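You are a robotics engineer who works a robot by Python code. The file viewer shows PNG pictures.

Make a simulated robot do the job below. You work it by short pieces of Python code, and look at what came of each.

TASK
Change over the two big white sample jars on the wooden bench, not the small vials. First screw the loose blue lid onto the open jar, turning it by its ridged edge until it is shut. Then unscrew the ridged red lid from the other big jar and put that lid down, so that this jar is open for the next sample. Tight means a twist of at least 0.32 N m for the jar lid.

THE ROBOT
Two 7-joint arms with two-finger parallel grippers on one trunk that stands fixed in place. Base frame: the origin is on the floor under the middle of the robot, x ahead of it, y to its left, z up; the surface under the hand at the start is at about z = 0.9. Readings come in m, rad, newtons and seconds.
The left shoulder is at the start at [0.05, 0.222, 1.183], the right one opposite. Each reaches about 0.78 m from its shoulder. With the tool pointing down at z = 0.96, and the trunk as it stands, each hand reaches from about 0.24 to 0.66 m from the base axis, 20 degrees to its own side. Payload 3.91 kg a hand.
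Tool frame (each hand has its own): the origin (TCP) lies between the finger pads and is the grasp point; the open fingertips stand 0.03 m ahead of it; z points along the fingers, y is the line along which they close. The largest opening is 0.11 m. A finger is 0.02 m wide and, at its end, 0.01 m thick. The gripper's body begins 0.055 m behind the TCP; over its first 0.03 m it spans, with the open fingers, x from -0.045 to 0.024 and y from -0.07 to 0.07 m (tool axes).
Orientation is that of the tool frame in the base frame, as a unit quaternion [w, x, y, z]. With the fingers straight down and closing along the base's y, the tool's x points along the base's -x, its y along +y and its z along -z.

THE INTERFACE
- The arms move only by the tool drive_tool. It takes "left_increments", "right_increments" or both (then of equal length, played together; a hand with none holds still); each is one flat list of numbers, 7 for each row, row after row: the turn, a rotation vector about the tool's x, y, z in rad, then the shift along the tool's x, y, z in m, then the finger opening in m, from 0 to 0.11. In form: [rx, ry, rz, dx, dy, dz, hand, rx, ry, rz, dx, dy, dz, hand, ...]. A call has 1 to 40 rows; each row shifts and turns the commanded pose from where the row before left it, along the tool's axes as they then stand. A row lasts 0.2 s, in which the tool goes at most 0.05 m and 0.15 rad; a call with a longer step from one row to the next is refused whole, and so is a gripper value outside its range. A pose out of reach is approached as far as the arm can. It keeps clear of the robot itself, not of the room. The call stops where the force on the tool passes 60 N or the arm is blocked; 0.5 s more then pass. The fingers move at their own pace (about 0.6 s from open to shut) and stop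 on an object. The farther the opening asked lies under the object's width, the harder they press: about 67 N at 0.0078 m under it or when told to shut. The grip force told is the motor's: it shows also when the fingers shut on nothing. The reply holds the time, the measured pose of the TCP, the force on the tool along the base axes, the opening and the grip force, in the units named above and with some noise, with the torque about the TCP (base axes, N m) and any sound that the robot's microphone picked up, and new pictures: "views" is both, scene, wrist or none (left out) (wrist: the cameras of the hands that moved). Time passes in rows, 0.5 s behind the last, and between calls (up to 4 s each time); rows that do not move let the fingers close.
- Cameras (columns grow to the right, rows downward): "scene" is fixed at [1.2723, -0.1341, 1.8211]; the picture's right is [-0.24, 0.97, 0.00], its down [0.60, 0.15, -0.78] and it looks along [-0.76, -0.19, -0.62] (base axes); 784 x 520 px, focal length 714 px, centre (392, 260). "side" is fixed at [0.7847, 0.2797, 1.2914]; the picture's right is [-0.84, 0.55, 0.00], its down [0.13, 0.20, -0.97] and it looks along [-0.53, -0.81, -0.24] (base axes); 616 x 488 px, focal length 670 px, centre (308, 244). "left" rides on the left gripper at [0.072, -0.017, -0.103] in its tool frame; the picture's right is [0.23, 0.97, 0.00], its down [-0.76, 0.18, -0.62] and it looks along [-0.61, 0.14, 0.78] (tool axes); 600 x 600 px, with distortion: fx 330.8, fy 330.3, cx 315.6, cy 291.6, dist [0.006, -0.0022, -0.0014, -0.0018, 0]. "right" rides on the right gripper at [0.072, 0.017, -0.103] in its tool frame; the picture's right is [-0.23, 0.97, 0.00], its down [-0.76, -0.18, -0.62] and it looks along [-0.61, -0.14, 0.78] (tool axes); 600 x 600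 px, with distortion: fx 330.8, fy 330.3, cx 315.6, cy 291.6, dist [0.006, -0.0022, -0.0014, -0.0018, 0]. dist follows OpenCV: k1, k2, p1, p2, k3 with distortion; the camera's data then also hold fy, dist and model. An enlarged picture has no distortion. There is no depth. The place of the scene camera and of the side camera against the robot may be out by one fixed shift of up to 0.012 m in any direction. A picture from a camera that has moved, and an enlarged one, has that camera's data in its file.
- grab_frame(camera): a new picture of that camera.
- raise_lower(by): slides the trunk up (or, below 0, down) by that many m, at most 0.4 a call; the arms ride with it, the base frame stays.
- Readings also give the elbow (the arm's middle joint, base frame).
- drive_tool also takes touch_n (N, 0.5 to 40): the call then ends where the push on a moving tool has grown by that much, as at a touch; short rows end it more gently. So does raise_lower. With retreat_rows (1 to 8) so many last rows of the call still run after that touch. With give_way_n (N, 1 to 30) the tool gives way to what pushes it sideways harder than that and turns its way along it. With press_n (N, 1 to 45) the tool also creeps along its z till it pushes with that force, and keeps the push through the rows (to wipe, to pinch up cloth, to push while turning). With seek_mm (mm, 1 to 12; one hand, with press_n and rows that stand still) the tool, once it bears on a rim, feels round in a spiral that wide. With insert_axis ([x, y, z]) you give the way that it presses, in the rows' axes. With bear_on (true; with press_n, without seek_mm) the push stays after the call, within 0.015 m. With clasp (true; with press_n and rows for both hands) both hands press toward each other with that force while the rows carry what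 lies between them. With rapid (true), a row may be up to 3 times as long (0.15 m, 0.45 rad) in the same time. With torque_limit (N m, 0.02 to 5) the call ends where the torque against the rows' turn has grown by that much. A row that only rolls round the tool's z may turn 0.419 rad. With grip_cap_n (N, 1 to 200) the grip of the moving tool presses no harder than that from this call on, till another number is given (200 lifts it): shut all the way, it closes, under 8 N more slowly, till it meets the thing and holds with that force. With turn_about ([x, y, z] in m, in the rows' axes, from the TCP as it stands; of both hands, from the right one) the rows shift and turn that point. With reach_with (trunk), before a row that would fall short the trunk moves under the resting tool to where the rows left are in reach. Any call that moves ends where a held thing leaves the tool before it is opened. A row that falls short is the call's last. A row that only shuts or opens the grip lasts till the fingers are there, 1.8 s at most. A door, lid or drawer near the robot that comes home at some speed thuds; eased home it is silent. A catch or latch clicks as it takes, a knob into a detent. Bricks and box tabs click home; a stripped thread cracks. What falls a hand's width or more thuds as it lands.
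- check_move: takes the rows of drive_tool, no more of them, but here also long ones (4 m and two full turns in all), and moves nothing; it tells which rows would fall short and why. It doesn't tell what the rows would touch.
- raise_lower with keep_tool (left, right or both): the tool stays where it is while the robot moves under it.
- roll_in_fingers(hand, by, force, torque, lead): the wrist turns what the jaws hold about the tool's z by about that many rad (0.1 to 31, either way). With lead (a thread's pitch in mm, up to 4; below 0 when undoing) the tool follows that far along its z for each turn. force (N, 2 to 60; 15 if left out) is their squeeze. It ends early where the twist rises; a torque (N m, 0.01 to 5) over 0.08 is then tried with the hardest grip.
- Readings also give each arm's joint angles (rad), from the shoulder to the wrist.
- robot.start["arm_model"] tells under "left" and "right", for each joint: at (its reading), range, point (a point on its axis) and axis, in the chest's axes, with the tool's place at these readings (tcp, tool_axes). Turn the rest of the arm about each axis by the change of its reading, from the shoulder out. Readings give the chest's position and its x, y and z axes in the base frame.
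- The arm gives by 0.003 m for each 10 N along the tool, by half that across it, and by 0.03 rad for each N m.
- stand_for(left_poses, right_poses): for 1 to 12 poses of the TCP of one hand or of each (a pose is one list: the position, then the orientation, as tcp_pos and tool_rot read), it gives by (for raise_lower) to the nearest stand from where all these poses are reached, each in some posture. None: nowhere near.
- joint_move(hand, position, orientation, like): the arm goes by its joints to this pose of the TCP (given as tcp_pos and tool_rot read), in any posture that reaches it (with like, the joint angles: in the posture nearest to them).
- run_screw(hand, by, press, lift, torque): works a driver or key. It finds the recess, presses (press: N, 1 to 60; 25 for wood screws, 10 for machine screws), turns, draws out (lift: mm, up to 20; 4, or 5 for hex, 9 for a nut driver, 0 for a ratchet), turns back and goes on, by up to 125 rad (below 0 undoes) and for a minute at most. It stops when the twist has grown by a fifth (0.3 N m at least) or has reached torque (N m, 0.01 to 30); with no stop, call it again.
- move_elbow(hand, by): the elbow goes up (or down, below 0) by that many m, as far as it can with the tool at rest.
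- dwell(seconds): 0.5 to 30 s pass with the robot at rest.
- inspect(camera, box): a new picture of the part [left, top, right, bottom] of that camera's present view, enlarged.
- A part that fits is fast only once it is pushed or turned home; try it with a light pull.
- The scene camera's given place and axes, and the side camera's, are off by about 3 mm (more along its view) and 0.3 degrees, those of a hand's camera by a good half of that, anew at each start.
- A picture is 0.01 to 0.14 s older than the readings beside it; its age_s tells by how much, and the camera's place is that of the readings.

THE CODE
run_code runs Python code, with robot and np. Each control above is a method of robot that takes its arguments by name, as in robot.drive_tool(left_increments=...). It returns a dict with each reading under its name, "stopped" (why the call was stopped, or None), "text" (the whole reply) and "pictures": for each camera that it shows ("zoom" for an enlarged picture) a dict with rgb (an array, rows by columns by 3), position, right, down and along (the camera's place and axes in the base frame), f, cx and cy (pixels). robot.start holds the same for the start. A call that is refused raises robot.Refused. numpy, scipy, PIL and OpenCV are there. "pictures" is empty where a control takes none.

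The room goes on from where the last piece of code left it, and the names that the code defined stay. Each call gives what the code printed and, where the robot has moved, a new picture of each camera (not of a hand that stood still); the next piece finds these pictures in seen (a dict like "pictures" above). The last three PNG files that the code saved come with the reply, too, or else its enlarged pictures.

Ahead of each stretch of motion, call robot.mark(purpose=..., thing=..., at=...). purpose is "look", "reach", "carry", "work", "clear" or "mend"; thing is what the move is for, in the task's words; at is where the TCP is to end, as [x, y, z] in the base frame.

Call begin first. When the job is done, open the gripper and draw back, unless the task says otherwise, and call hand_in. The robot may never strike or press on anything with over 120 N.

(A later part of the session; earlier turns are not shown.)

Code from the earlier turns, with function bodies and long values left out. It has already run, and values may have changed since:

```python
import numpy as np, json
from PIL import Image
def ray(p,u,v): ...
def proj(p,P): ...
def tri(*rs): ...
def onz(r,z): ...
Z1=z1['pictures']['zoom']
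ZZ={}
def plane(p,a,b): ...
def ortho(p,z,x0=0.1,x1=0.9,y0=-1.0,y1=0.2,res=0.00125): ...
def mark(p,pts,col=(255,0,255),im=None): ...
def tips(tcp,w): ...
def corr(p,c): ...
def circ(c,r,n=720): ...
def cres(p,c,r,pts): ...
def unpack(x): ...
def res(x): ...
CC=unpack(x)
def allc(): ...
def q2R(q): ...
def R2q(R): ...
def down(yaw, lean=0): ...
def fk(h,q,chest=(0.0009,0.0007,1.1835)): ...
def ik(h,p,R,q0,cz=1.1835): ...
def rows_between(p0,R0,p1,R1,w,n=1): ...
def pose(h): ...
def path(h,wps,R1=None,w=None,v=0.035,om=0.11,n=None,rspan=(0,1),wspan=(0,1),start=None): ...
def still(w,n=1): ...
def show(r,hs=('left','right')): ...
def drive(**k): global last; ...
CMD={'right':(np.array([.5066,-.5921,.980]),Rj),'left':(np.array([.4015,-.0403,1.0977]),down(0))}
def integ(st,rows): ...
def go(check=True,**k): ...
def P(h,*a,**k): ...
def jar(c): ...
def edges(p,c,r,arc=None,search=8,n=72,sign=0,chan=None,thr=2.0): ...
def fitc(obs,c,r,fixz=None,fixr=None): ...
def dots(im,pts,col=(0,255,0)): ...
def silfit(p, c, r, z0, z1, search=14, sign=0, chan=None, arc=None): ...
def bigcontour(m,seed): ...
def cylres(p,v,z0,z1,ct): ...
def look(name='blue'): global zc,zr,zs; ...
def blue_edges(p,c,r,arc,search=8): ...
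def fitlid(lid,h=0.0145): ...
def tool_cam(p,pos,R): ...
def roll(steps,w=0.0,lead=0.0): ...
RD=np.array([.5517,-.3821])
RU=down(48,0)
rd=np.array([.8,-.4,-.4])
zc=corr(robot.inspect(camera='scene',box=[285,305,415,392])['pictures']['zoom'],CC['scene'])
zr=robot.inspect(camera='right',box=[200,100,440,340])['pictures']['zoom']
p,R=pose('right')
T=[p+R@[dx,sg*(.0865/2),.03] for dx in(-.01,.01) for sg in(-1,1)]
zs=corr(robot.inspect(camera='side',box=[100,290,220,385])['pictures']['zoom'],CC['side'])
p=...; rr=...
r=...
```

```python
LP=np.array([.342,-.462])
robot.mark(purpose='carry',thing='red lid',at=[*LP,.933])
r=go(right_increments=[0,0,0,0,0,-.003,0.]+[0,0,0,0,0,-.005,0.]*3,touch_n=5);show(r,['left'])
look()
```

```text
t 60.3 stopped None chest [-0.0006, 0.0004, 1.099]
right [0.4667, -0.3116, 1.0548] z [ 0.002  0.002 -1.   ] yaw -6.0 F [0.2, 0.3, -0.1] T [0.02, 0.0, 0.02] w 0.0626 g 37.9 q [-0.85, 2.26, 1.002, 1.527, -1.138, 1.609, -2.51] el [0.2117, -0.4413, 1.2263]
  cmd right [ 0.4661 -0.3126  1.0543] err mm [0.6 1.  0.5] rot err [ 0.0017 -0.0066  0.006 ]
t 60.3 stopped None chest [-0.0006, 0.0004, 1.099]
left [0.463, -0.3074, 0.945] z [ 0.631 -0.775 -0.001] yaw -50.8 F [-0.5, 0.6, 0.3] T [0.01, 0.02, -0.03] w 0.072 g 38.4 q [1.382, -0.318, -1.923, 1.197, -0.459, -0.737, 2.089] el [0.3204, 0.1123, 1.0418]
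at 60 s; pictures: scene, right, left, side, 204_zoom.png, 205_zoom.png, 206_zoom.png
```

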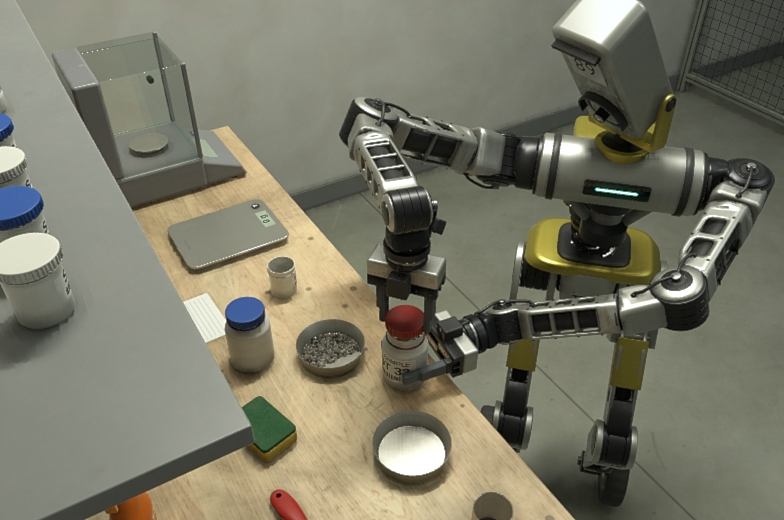

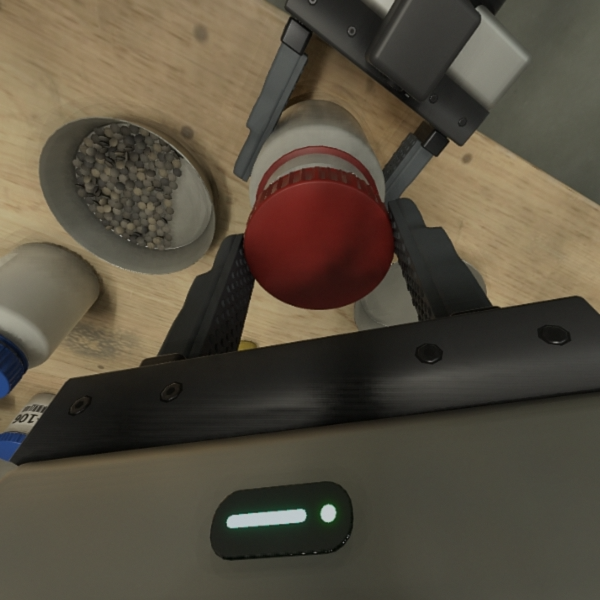

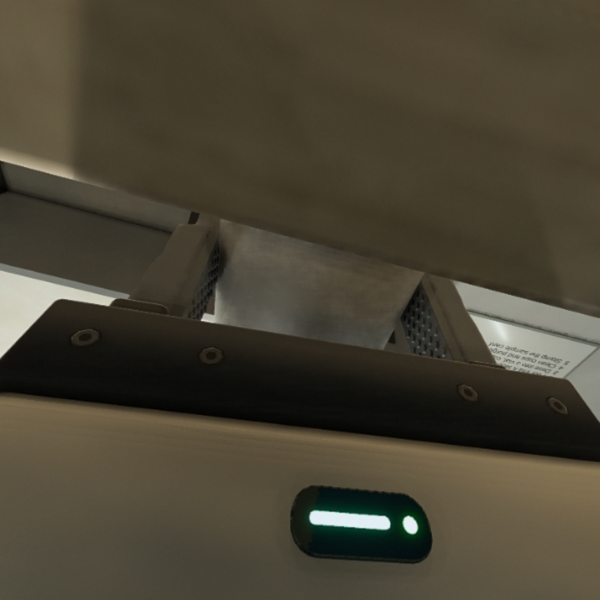

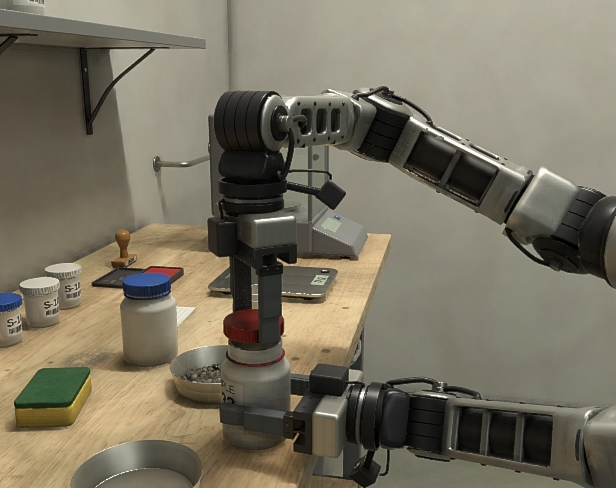

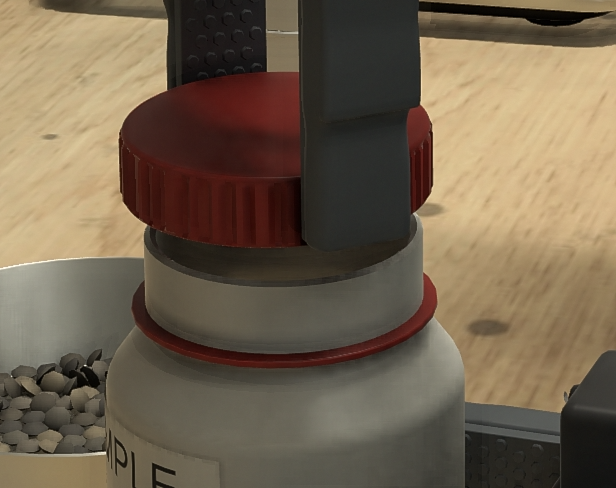

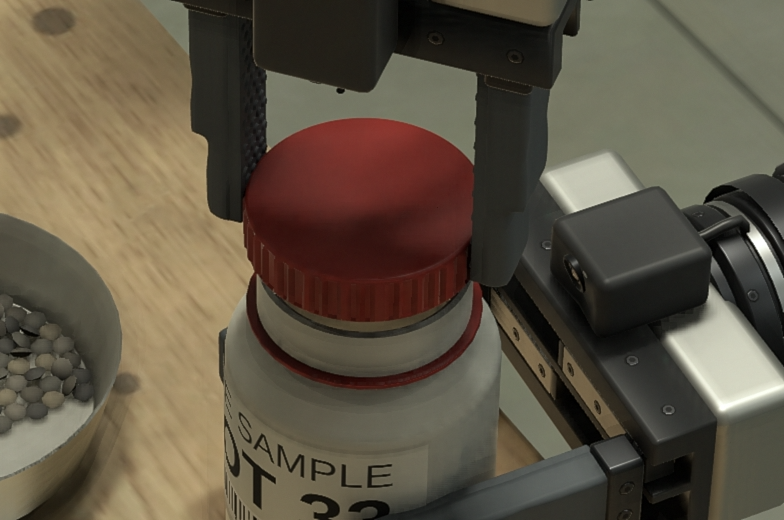

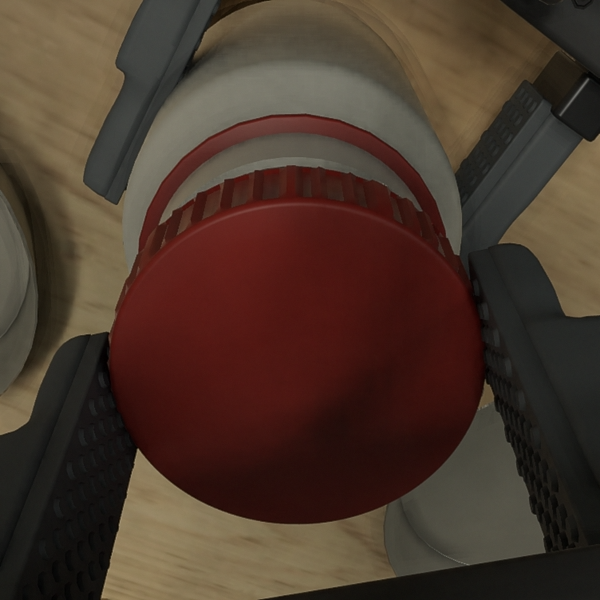

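```python
ro=[(p,edges(p,np.array([.468,-.3115,.996]),.032,lambda q,n:n[1]>-0.2,9,n=90,sign=-1,chan=rd,thr=1.0)) for p in(zs,zc)]
vr,e=fitc(ro,np.array([.468,-.3115,.996]),.032);print('red ring',vr,e)
def azim(p,uv,c,r=.0378):
    o,d=ray(p,*uv);a=d[:2]@d[:2];b=2*d[:2]@(o[:2]-c);cc=(o[:2]-c)@(o[:2]-c)-r*r;t=(-b-np.sqrt(b*b-4*a*cc))/(2*a);q=o+t*d
    return round(np.degrees(np.arctan2(q[1]-c[1],q[0]-c[0])),1),round(q[2],4)
print('label corner at start',azim(corr(ZZ['dr'],CC['side']),(152,231),RD),azim(corr(Z1,CC['scene']),(577,395),RD))
print('label corner now',azim(zs,(219,461),vr[:2]),azim(zc,(429,447),vr[:2]))
LP=np.array([.335,-.468]);RP=down(-30,0);CMD['right']=pose('right')
robot.mark(purpose='carry',thing='red lid',at=[*LP,.932])
rr=P('right',[[.43,-.36,1.056],[.36,-.44,1.01],[.336,-.467,.965],[*LP,.940]],RP,0.0,n=10)
r=go(right_increments=rr)
if r['stopped'] is None:r=go(right_increments=[0,0,0,0,0,.003,0.]*5,touch_n=2.0,check=False)
```

```text
red ring [ 0.46799572 -0.31183927  0.99623043  0.03198315] 0.07390109197590601
label corner at start (np.float64(29.5), np.float64(0.9776)) (np.float64(32.4), np.float64(0.9749))
label corner now (np.float64(40.5), np.float64(0.9779)) (np.float64(41.2), np.float64(0.9756))
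t 62.7 stopped None chest [-0.0006, 0.0003, 1.099]
right [0.3335, -0.4697, 0.941] z [-0.004  0.001 -1.   ] yaw -30.2 F [0.9, 0.5, -0.3] T [0.02, -0.02, 0.02] w 0.0626 g 38.1 q [-0.592, 1.482, 0.757, 1.881, -1.59, 1.754, -2.36] el [0.0544, -0.5182, 1.0811]
  cmd right [ 0.335 -0.468  0.94 ] err mm [-1.5 -1.7  1. ] rot err [ 0.001   0.0039 -0.0028]
t 64.2 stopped stopped in row 5 (right hand): the force on the tool changed by as much as was asked; the commanded pose now lies on the row's line, as far along as the tool got chest [-0.0006, 0.0003, 1.099]
right [0.3329, -0.4681, 0.932] z [-0.004  0.001 -1.   ] yaw -30.2 F [0.5, 0.7, 0.6] T [0.01, 0.01, 0.01] w 0.0626 g 37.9 q [-0.6, 1.478, 0.737, 1.885, -1.6, 1.726, -2.36] el [0.0538, -0.52, 1.0805]
  cmd right [ 0.3329 -0.4681  0.932 ] err mm [0. 0. 0.] rot err [0. 0. 0.]
at 64 s; pictures: scene, right, side
```

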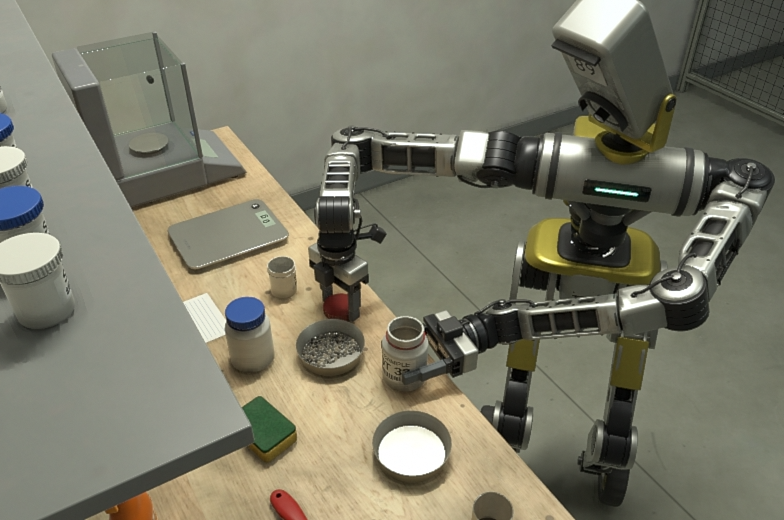

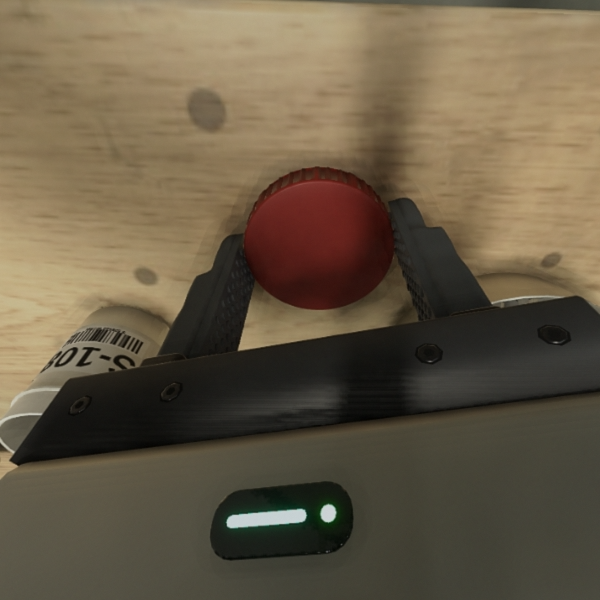

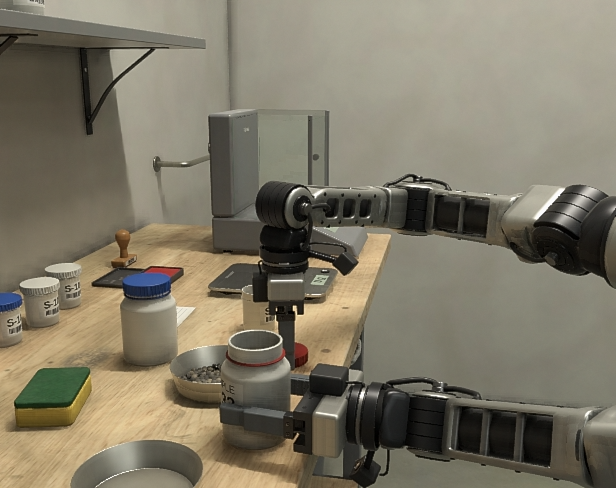

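```python
p=CMD['right'][0];J2=vr[:2].copy();RN=down(-30,0)
rr=still(0.082)+P('right',[[p[0],p[1],.975],[.36,-.44,1.047],[.41,-.38,1.068],[*J2,1.058]],RN,0.082,n=10)
robot.mark(purpose='reach',thing='opened jar',at=[*J2,1.031])
r=go(right_increments=rr,views='wrist')
look()
p,R=pose('right');T=[p+R@[dx,sg*(.082/2),.03] for dx in(-.01,.01) for sg in(-1,1)]
for n,q in zip('abc',(zs,zc,zr)):Image.fromarray(mark(q,np.vstack([T,circ([*J2,1.012],.0293,60),circ([*J2,.9962],.032,60)]),(0,255,0))).save(n+'.png')
```

```text
t 67.1 stopped None chest [0.0001, -0.0009, 1.1002]
right [0.4694, -0.3131, 1.0565] z [-0.001 -0.002 -1.   ] yaw -30.4 F [0.1, 0.1, 0.2] T [0.01, -0.03, -0.03] w 0.0817 g 0.0 q [-0.808, 2.286, 0.927, 1.515, -1.101, 1.58, -2.108] el [0.2103, -0.438, 1.232]
  cmd right [ 0.468  -0.3118  1.058 ] err mm [ 1.4 -1.3 -1.5] rot err [-0.0019  0.0005 -0.0066]
at 67 s; pictures: scene, right, side, a.png, b.png, c.png
```

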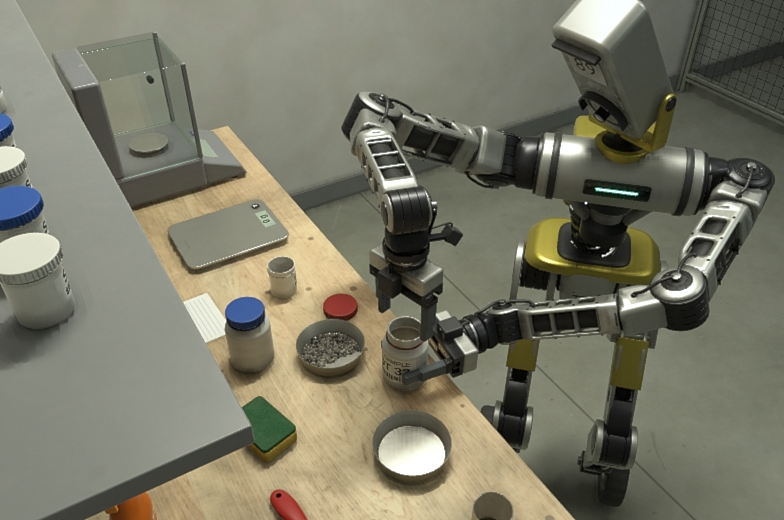

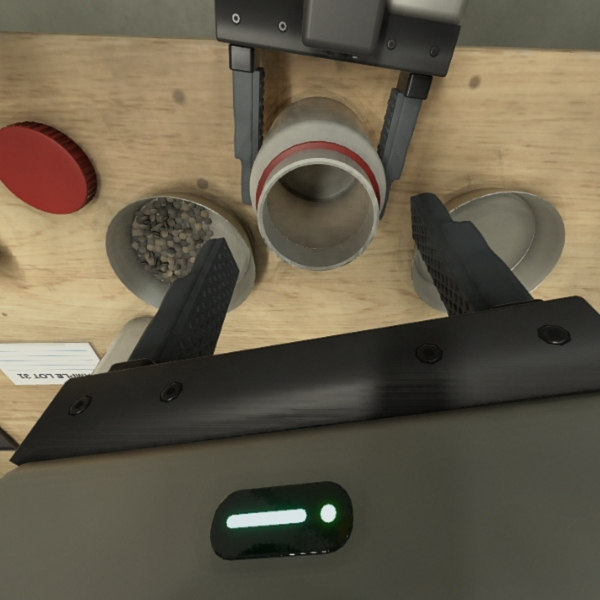

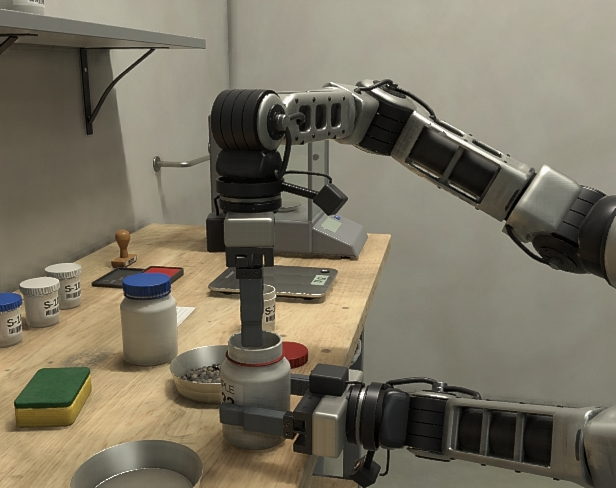

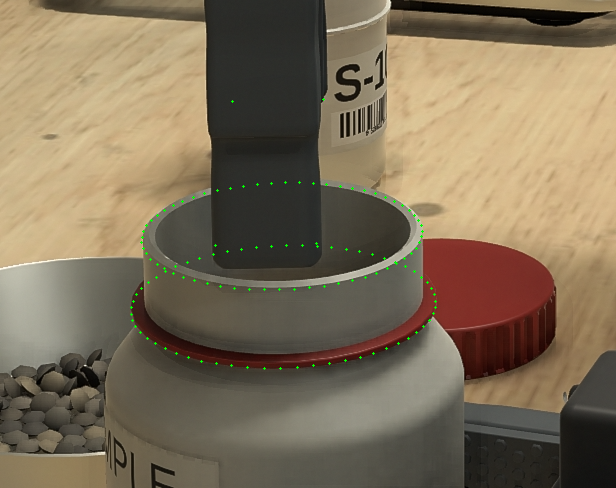

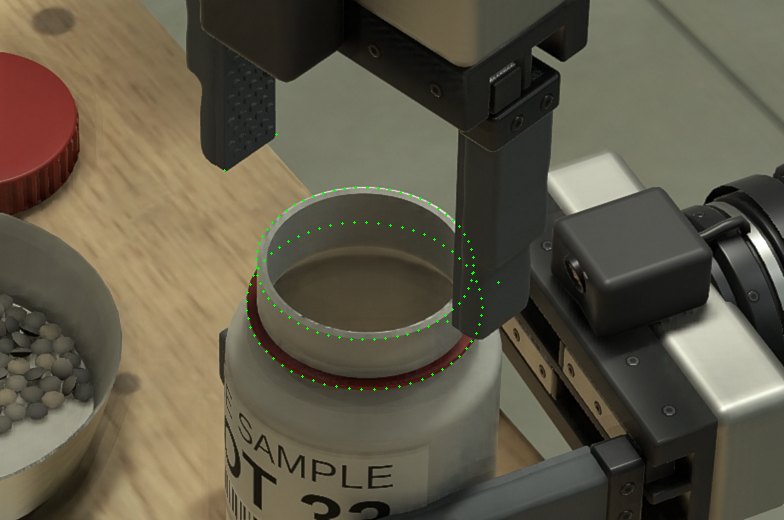

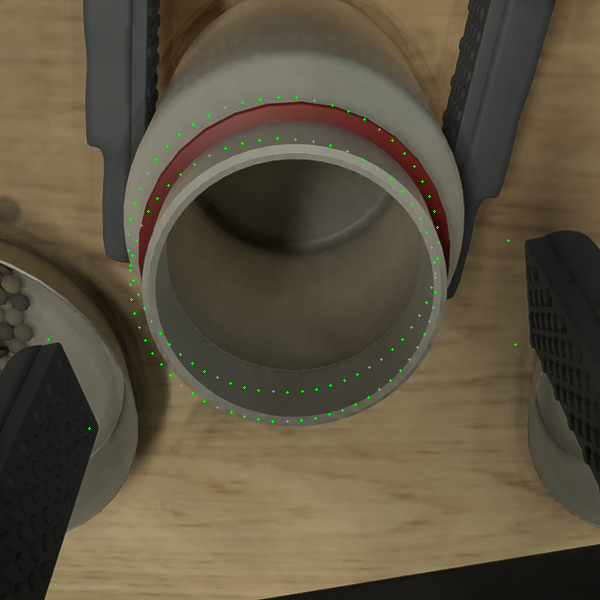

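```python
CMD['right']=(pose('right')[0],RN);p=CMD['right'][0]
rr=P('right',[p+[-.0012,.001,-.0252]],RN,(0.082,0.076),n=3)+still(0.0)
r=go(right_increments=rr,grip_cap_n=22);show(r,['left'])
look()
if r['stopped'] is None and 0.055<r['right_width']<0.061 and np.linalg.norm(r['right_contact_force'])<12:
    p=CMD['right'][0];CMD['left']=pose('left');pl,Rl_=CMD['left']
    robot.mark(purpose='carry',thing='opened jar',at=[*RD,1.031])
    rr=still(0.0)+P('right',[[p[0]+.008,p[1]-.009,p[2]+.024],[.514,-.364,p[2]+.04],[.545,-.380,p[2]+.026],[*RD,p[2]+.007]],down(-40,0),0.0,n=10)
    ll=still(0.11,2)+P('left',[pl-0.13*Rl_[:,2]],Rl_,0.11,n=9)
    r=go(right_increments=rr,left_increments=ll)
    if r['stopped'] is None:r=go(right_increments=[0,0,0,0,0,.003,0.]*5,touch_n=2.0,check=False)
```

```text
t 69.6 stopped None chest [0.0001, -0.0008, 1.1001]
right [0.468, -0.3104, 1.032] z [-0.003 -0.003 -1.   ] yaw -30.4 F [-1.6, -1.7, 0.8] T [-0.02, 0.02, 0.0] w 0.0573 g 18.4 q [-0.834, 2.274, 0.902, 1.56, -1.121, 1.522, -2.087] el [0.2113, -0.4395, 1.229]
  cmd right [ 0.4682 -0.3121  1.0313] err mm [-0.2  1.7  0.7] rot err [-0.0033  0.003  -0.0066]
t 69.6 stopped None chest [0.0001, -0.0008, 1.1001]
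left [0.4634, -0.3069, 0.945] z [ 0.63  -0.776 -0.   ] yaw -50.9 F [0.8, 0.2, 1.1] T [-0.05, 0.03, -0.01] w 0.072 g 37.8 q [1.379, -0.318, -1.922, 1.196, -0.464, -0.737, 2.093] el [0.3216, 0.1137, 1.04]
t 72.5 stopped None chest [0.0001, -0.0009, 1.1]
left [0.3816, -0.2061, 0.9458] z [ 0.63  -0.776 -0.   ] yaw -50.9 F [-0.1, 0.3, 0.4] T [0.0, -0.01, 0.01] w 0.1099 g 0.0 q [1.417, -0.014, -1.981, 1.852, -0.463, -1.089, 1.967] el [0.341, 0.2019, 1.046]
right [0.5506, -0.3811, 1.0386] z [-0.001 -0.002 -1.   ] yaw -40.2 F [0.7, 0.5, -0.3] T [0.02, 0.01, 0.0] w 0.0573 g 17.9 q [-1.03, 2.457, 0.911, 0.939, -1.073, 1.592, -2.318] el [0.2639, -0.4008, 1.2142]
  cmd left [ 0.3814 -0.206   0.945 ] err mm [ 0.2 -0.1  0.8] rot err [0. 0. 0.]
  cmd right [ 0.5517 -0.3821  1.0383] err mm [-1.1  1.   0.3] rot err [-0.0019  0.0007 -0.0042]
t 73.9 stopped stopped in row 4 (right hand): the force on the tool changed by as much as was asked; the commanded pose now lies on the row's line, as far along as the tool got chest [0.0001, -0.0008, 1.0999]
right [0.5527, -0.3816, 1.0312] z [-0.001 -0.002 -1.   ] yaw -40.2 F [-0.5, 0.3, 0.1] T [-0.05, 0.04, 0.01] w 0.0573 g 18.4 q [-1.04, 2.456, 0.906, 0.946, -1.072, 1.574, -2.316] el [0.2654, -0.3961, 1.2122]
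  cmd right [ 0.5527 -0.3816  1.0312] err mm [0. 0. 0.] rot err [0. 0. 0.]
at 74 s; pictures: scene, right, left, side, 220_zoom.png, 221_zoom.png, 222_zoom.png
```

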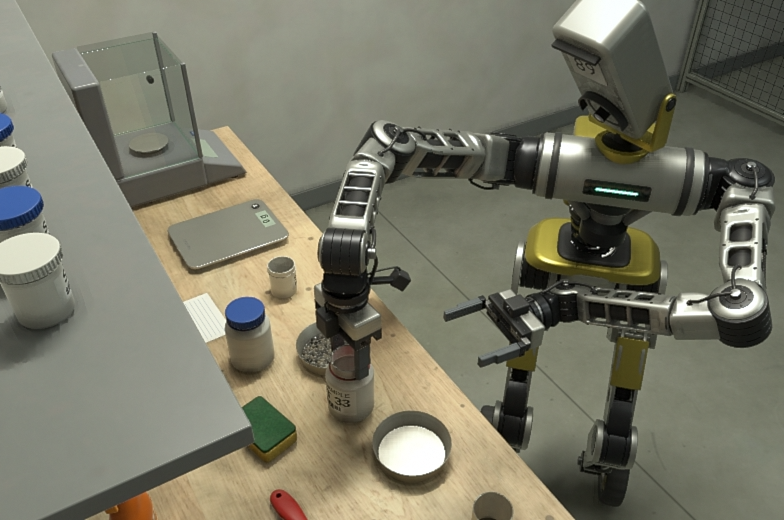

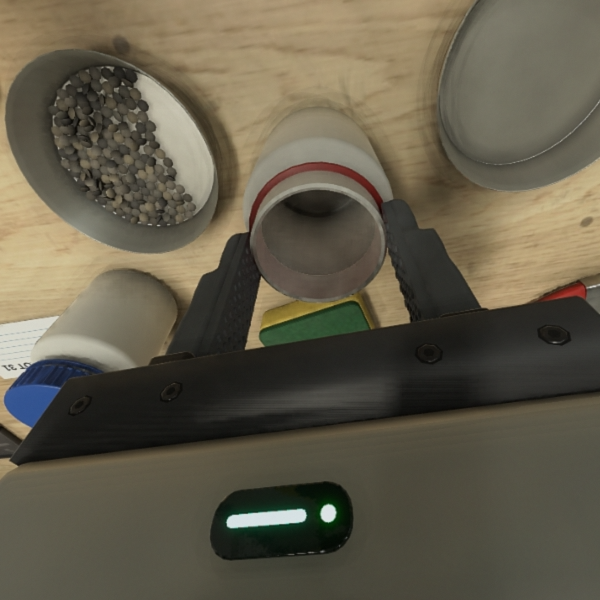

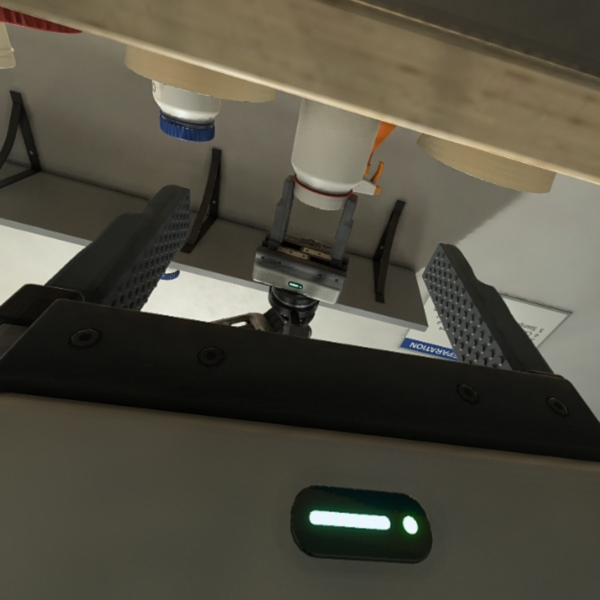

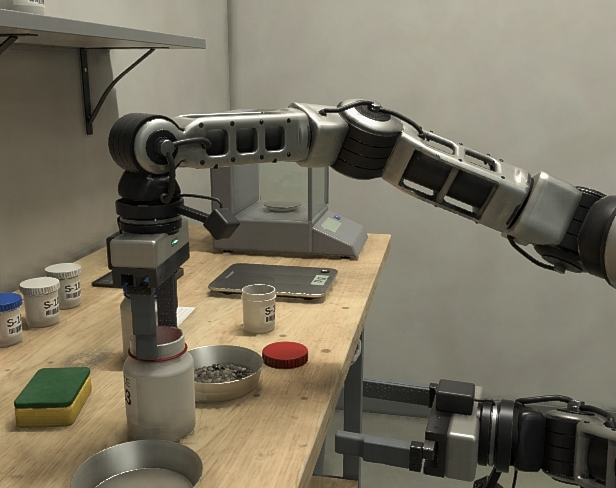

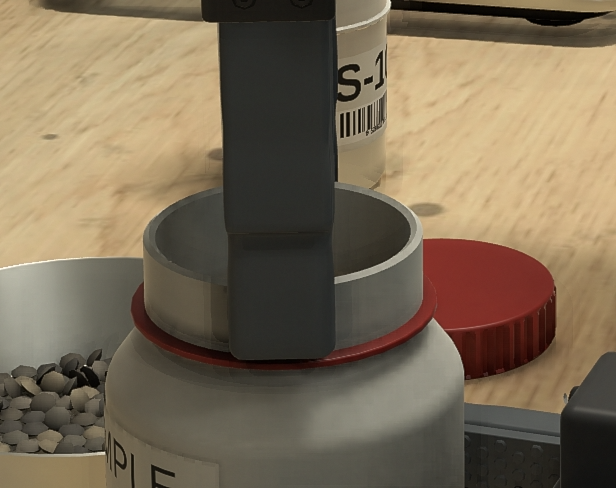

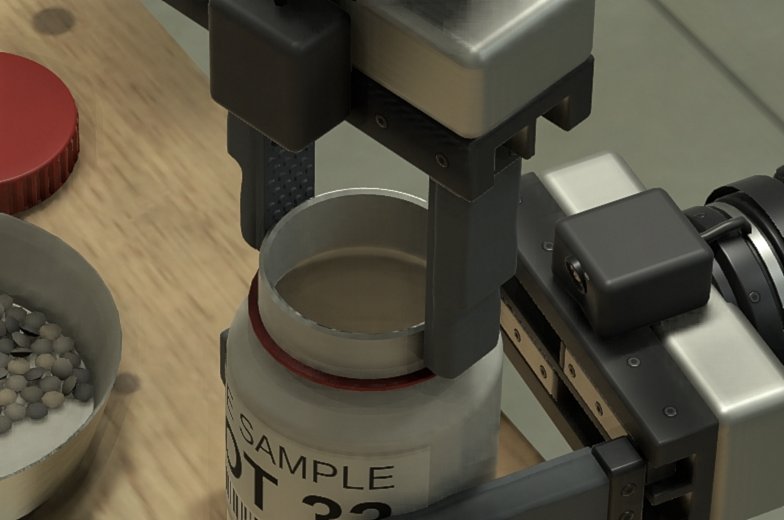

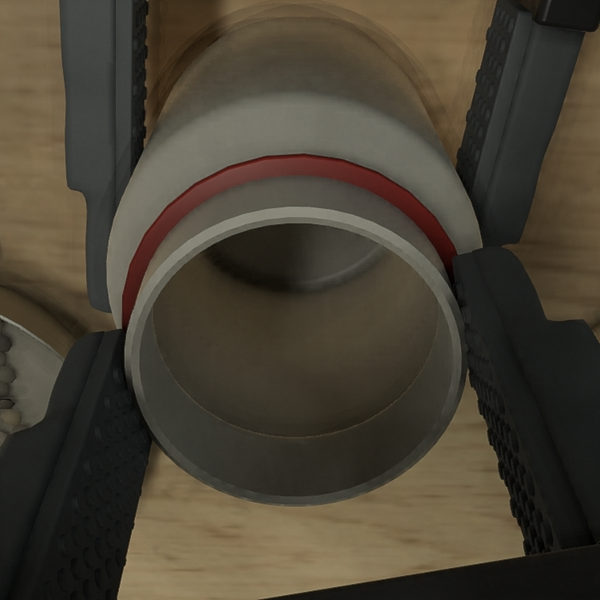

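```python
p,R=CMD['right'];end=[.44,-.35,1.16]
robot.mark(purpose='clear',thing='opened jar',at=end)
rr=still(0.085)+P('right',[p+[-.004,.002,.04],[.51,-.37,1.12],end],R,(0.085,0.11),n=7)
r=go(right_increments=rr);show(r,['left'])
f1=robot.inspect(camera='scene',box=[170,240,400,440])['pictures']['zoom']
f2=robot.inspect(camera='side',box=[90,250,320,450])['pictures']['zoom']
f3=robot.inspect(camera='side',box=[105,262,195,333])['pictures']['zoom']
```

```text
t 76.1 stopped None chest [0.0001, -0.0008, 1.1002]
right [0.4375, -0.3482, 1.1606] z [ 0.001 -0.003 -1.   ] yaw -40.2 F [-0.4, -0.5, 0.1] T [0.0, -0.03, -0.02] w 0.1076 g 0.1 q [-0.593, 2.286, 0.922, 1.375, -1.026, 1.834, -2.051] el [0.1767, -0.4376, 1.2675]
  cmd right [ 0.44 -0.35  1.16] err mm [-2.5  1.8  0.6] rot err [-0.0007 -0.0019  0.    ]
t 76.1 stopped None chest [0.0001, -0.0008, 1.1002]
left [0.3816, -0.2061, 0.9457] z [ 0.629 -0.777  0.002] yaw -51.0 F [-0.4, -0.9, 0.6] T [0.0, 0.01, 0.03] w 0.1099 g 0.1 q [1.415, -0.014, -1.981, 1.852, -0.463, -1.089, 1.967] el [0.341, 0.2019, 1.046]
at 76 s; pictures: scene, right, side, 229_zoom.png, 230_zoom.png, 231_zoom.png
```

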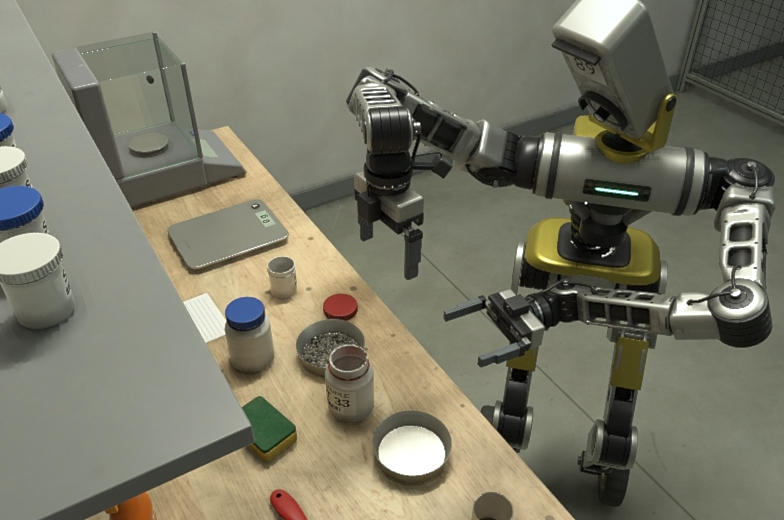

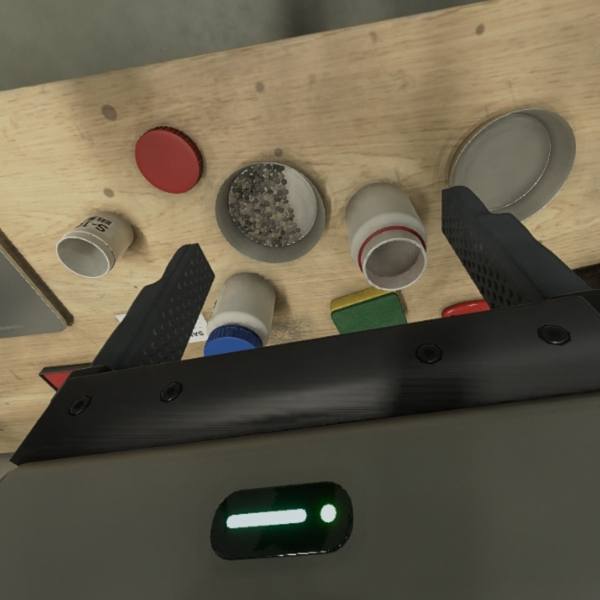

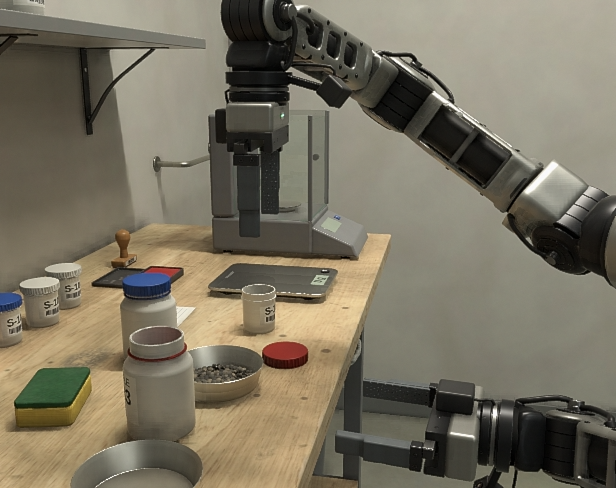

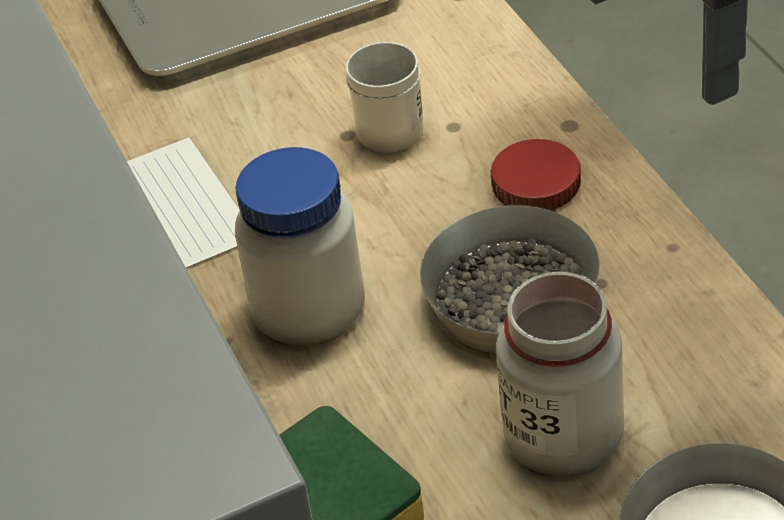

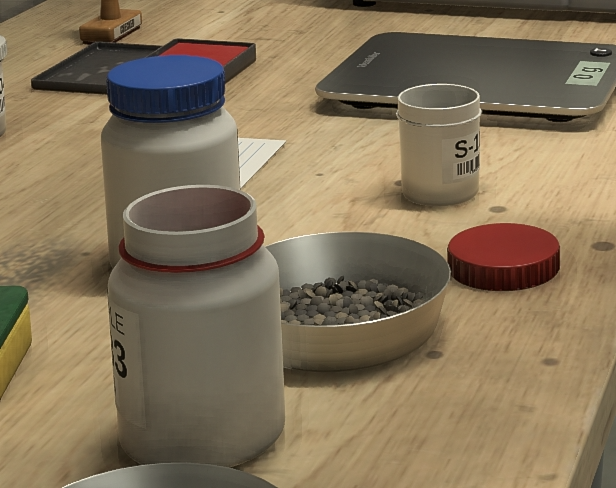

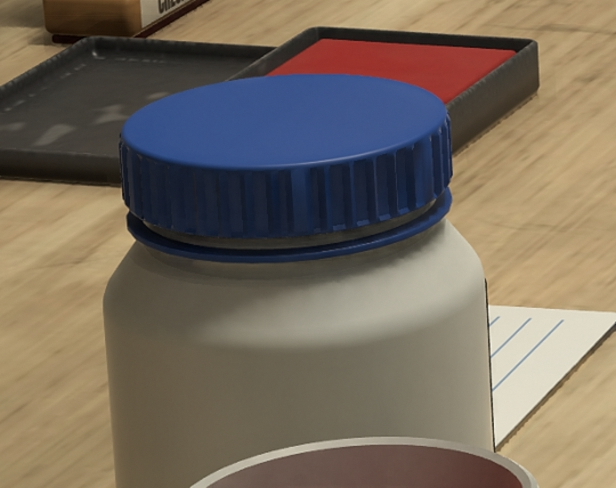

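Request:
hand_in()

```text
Handed in.
```

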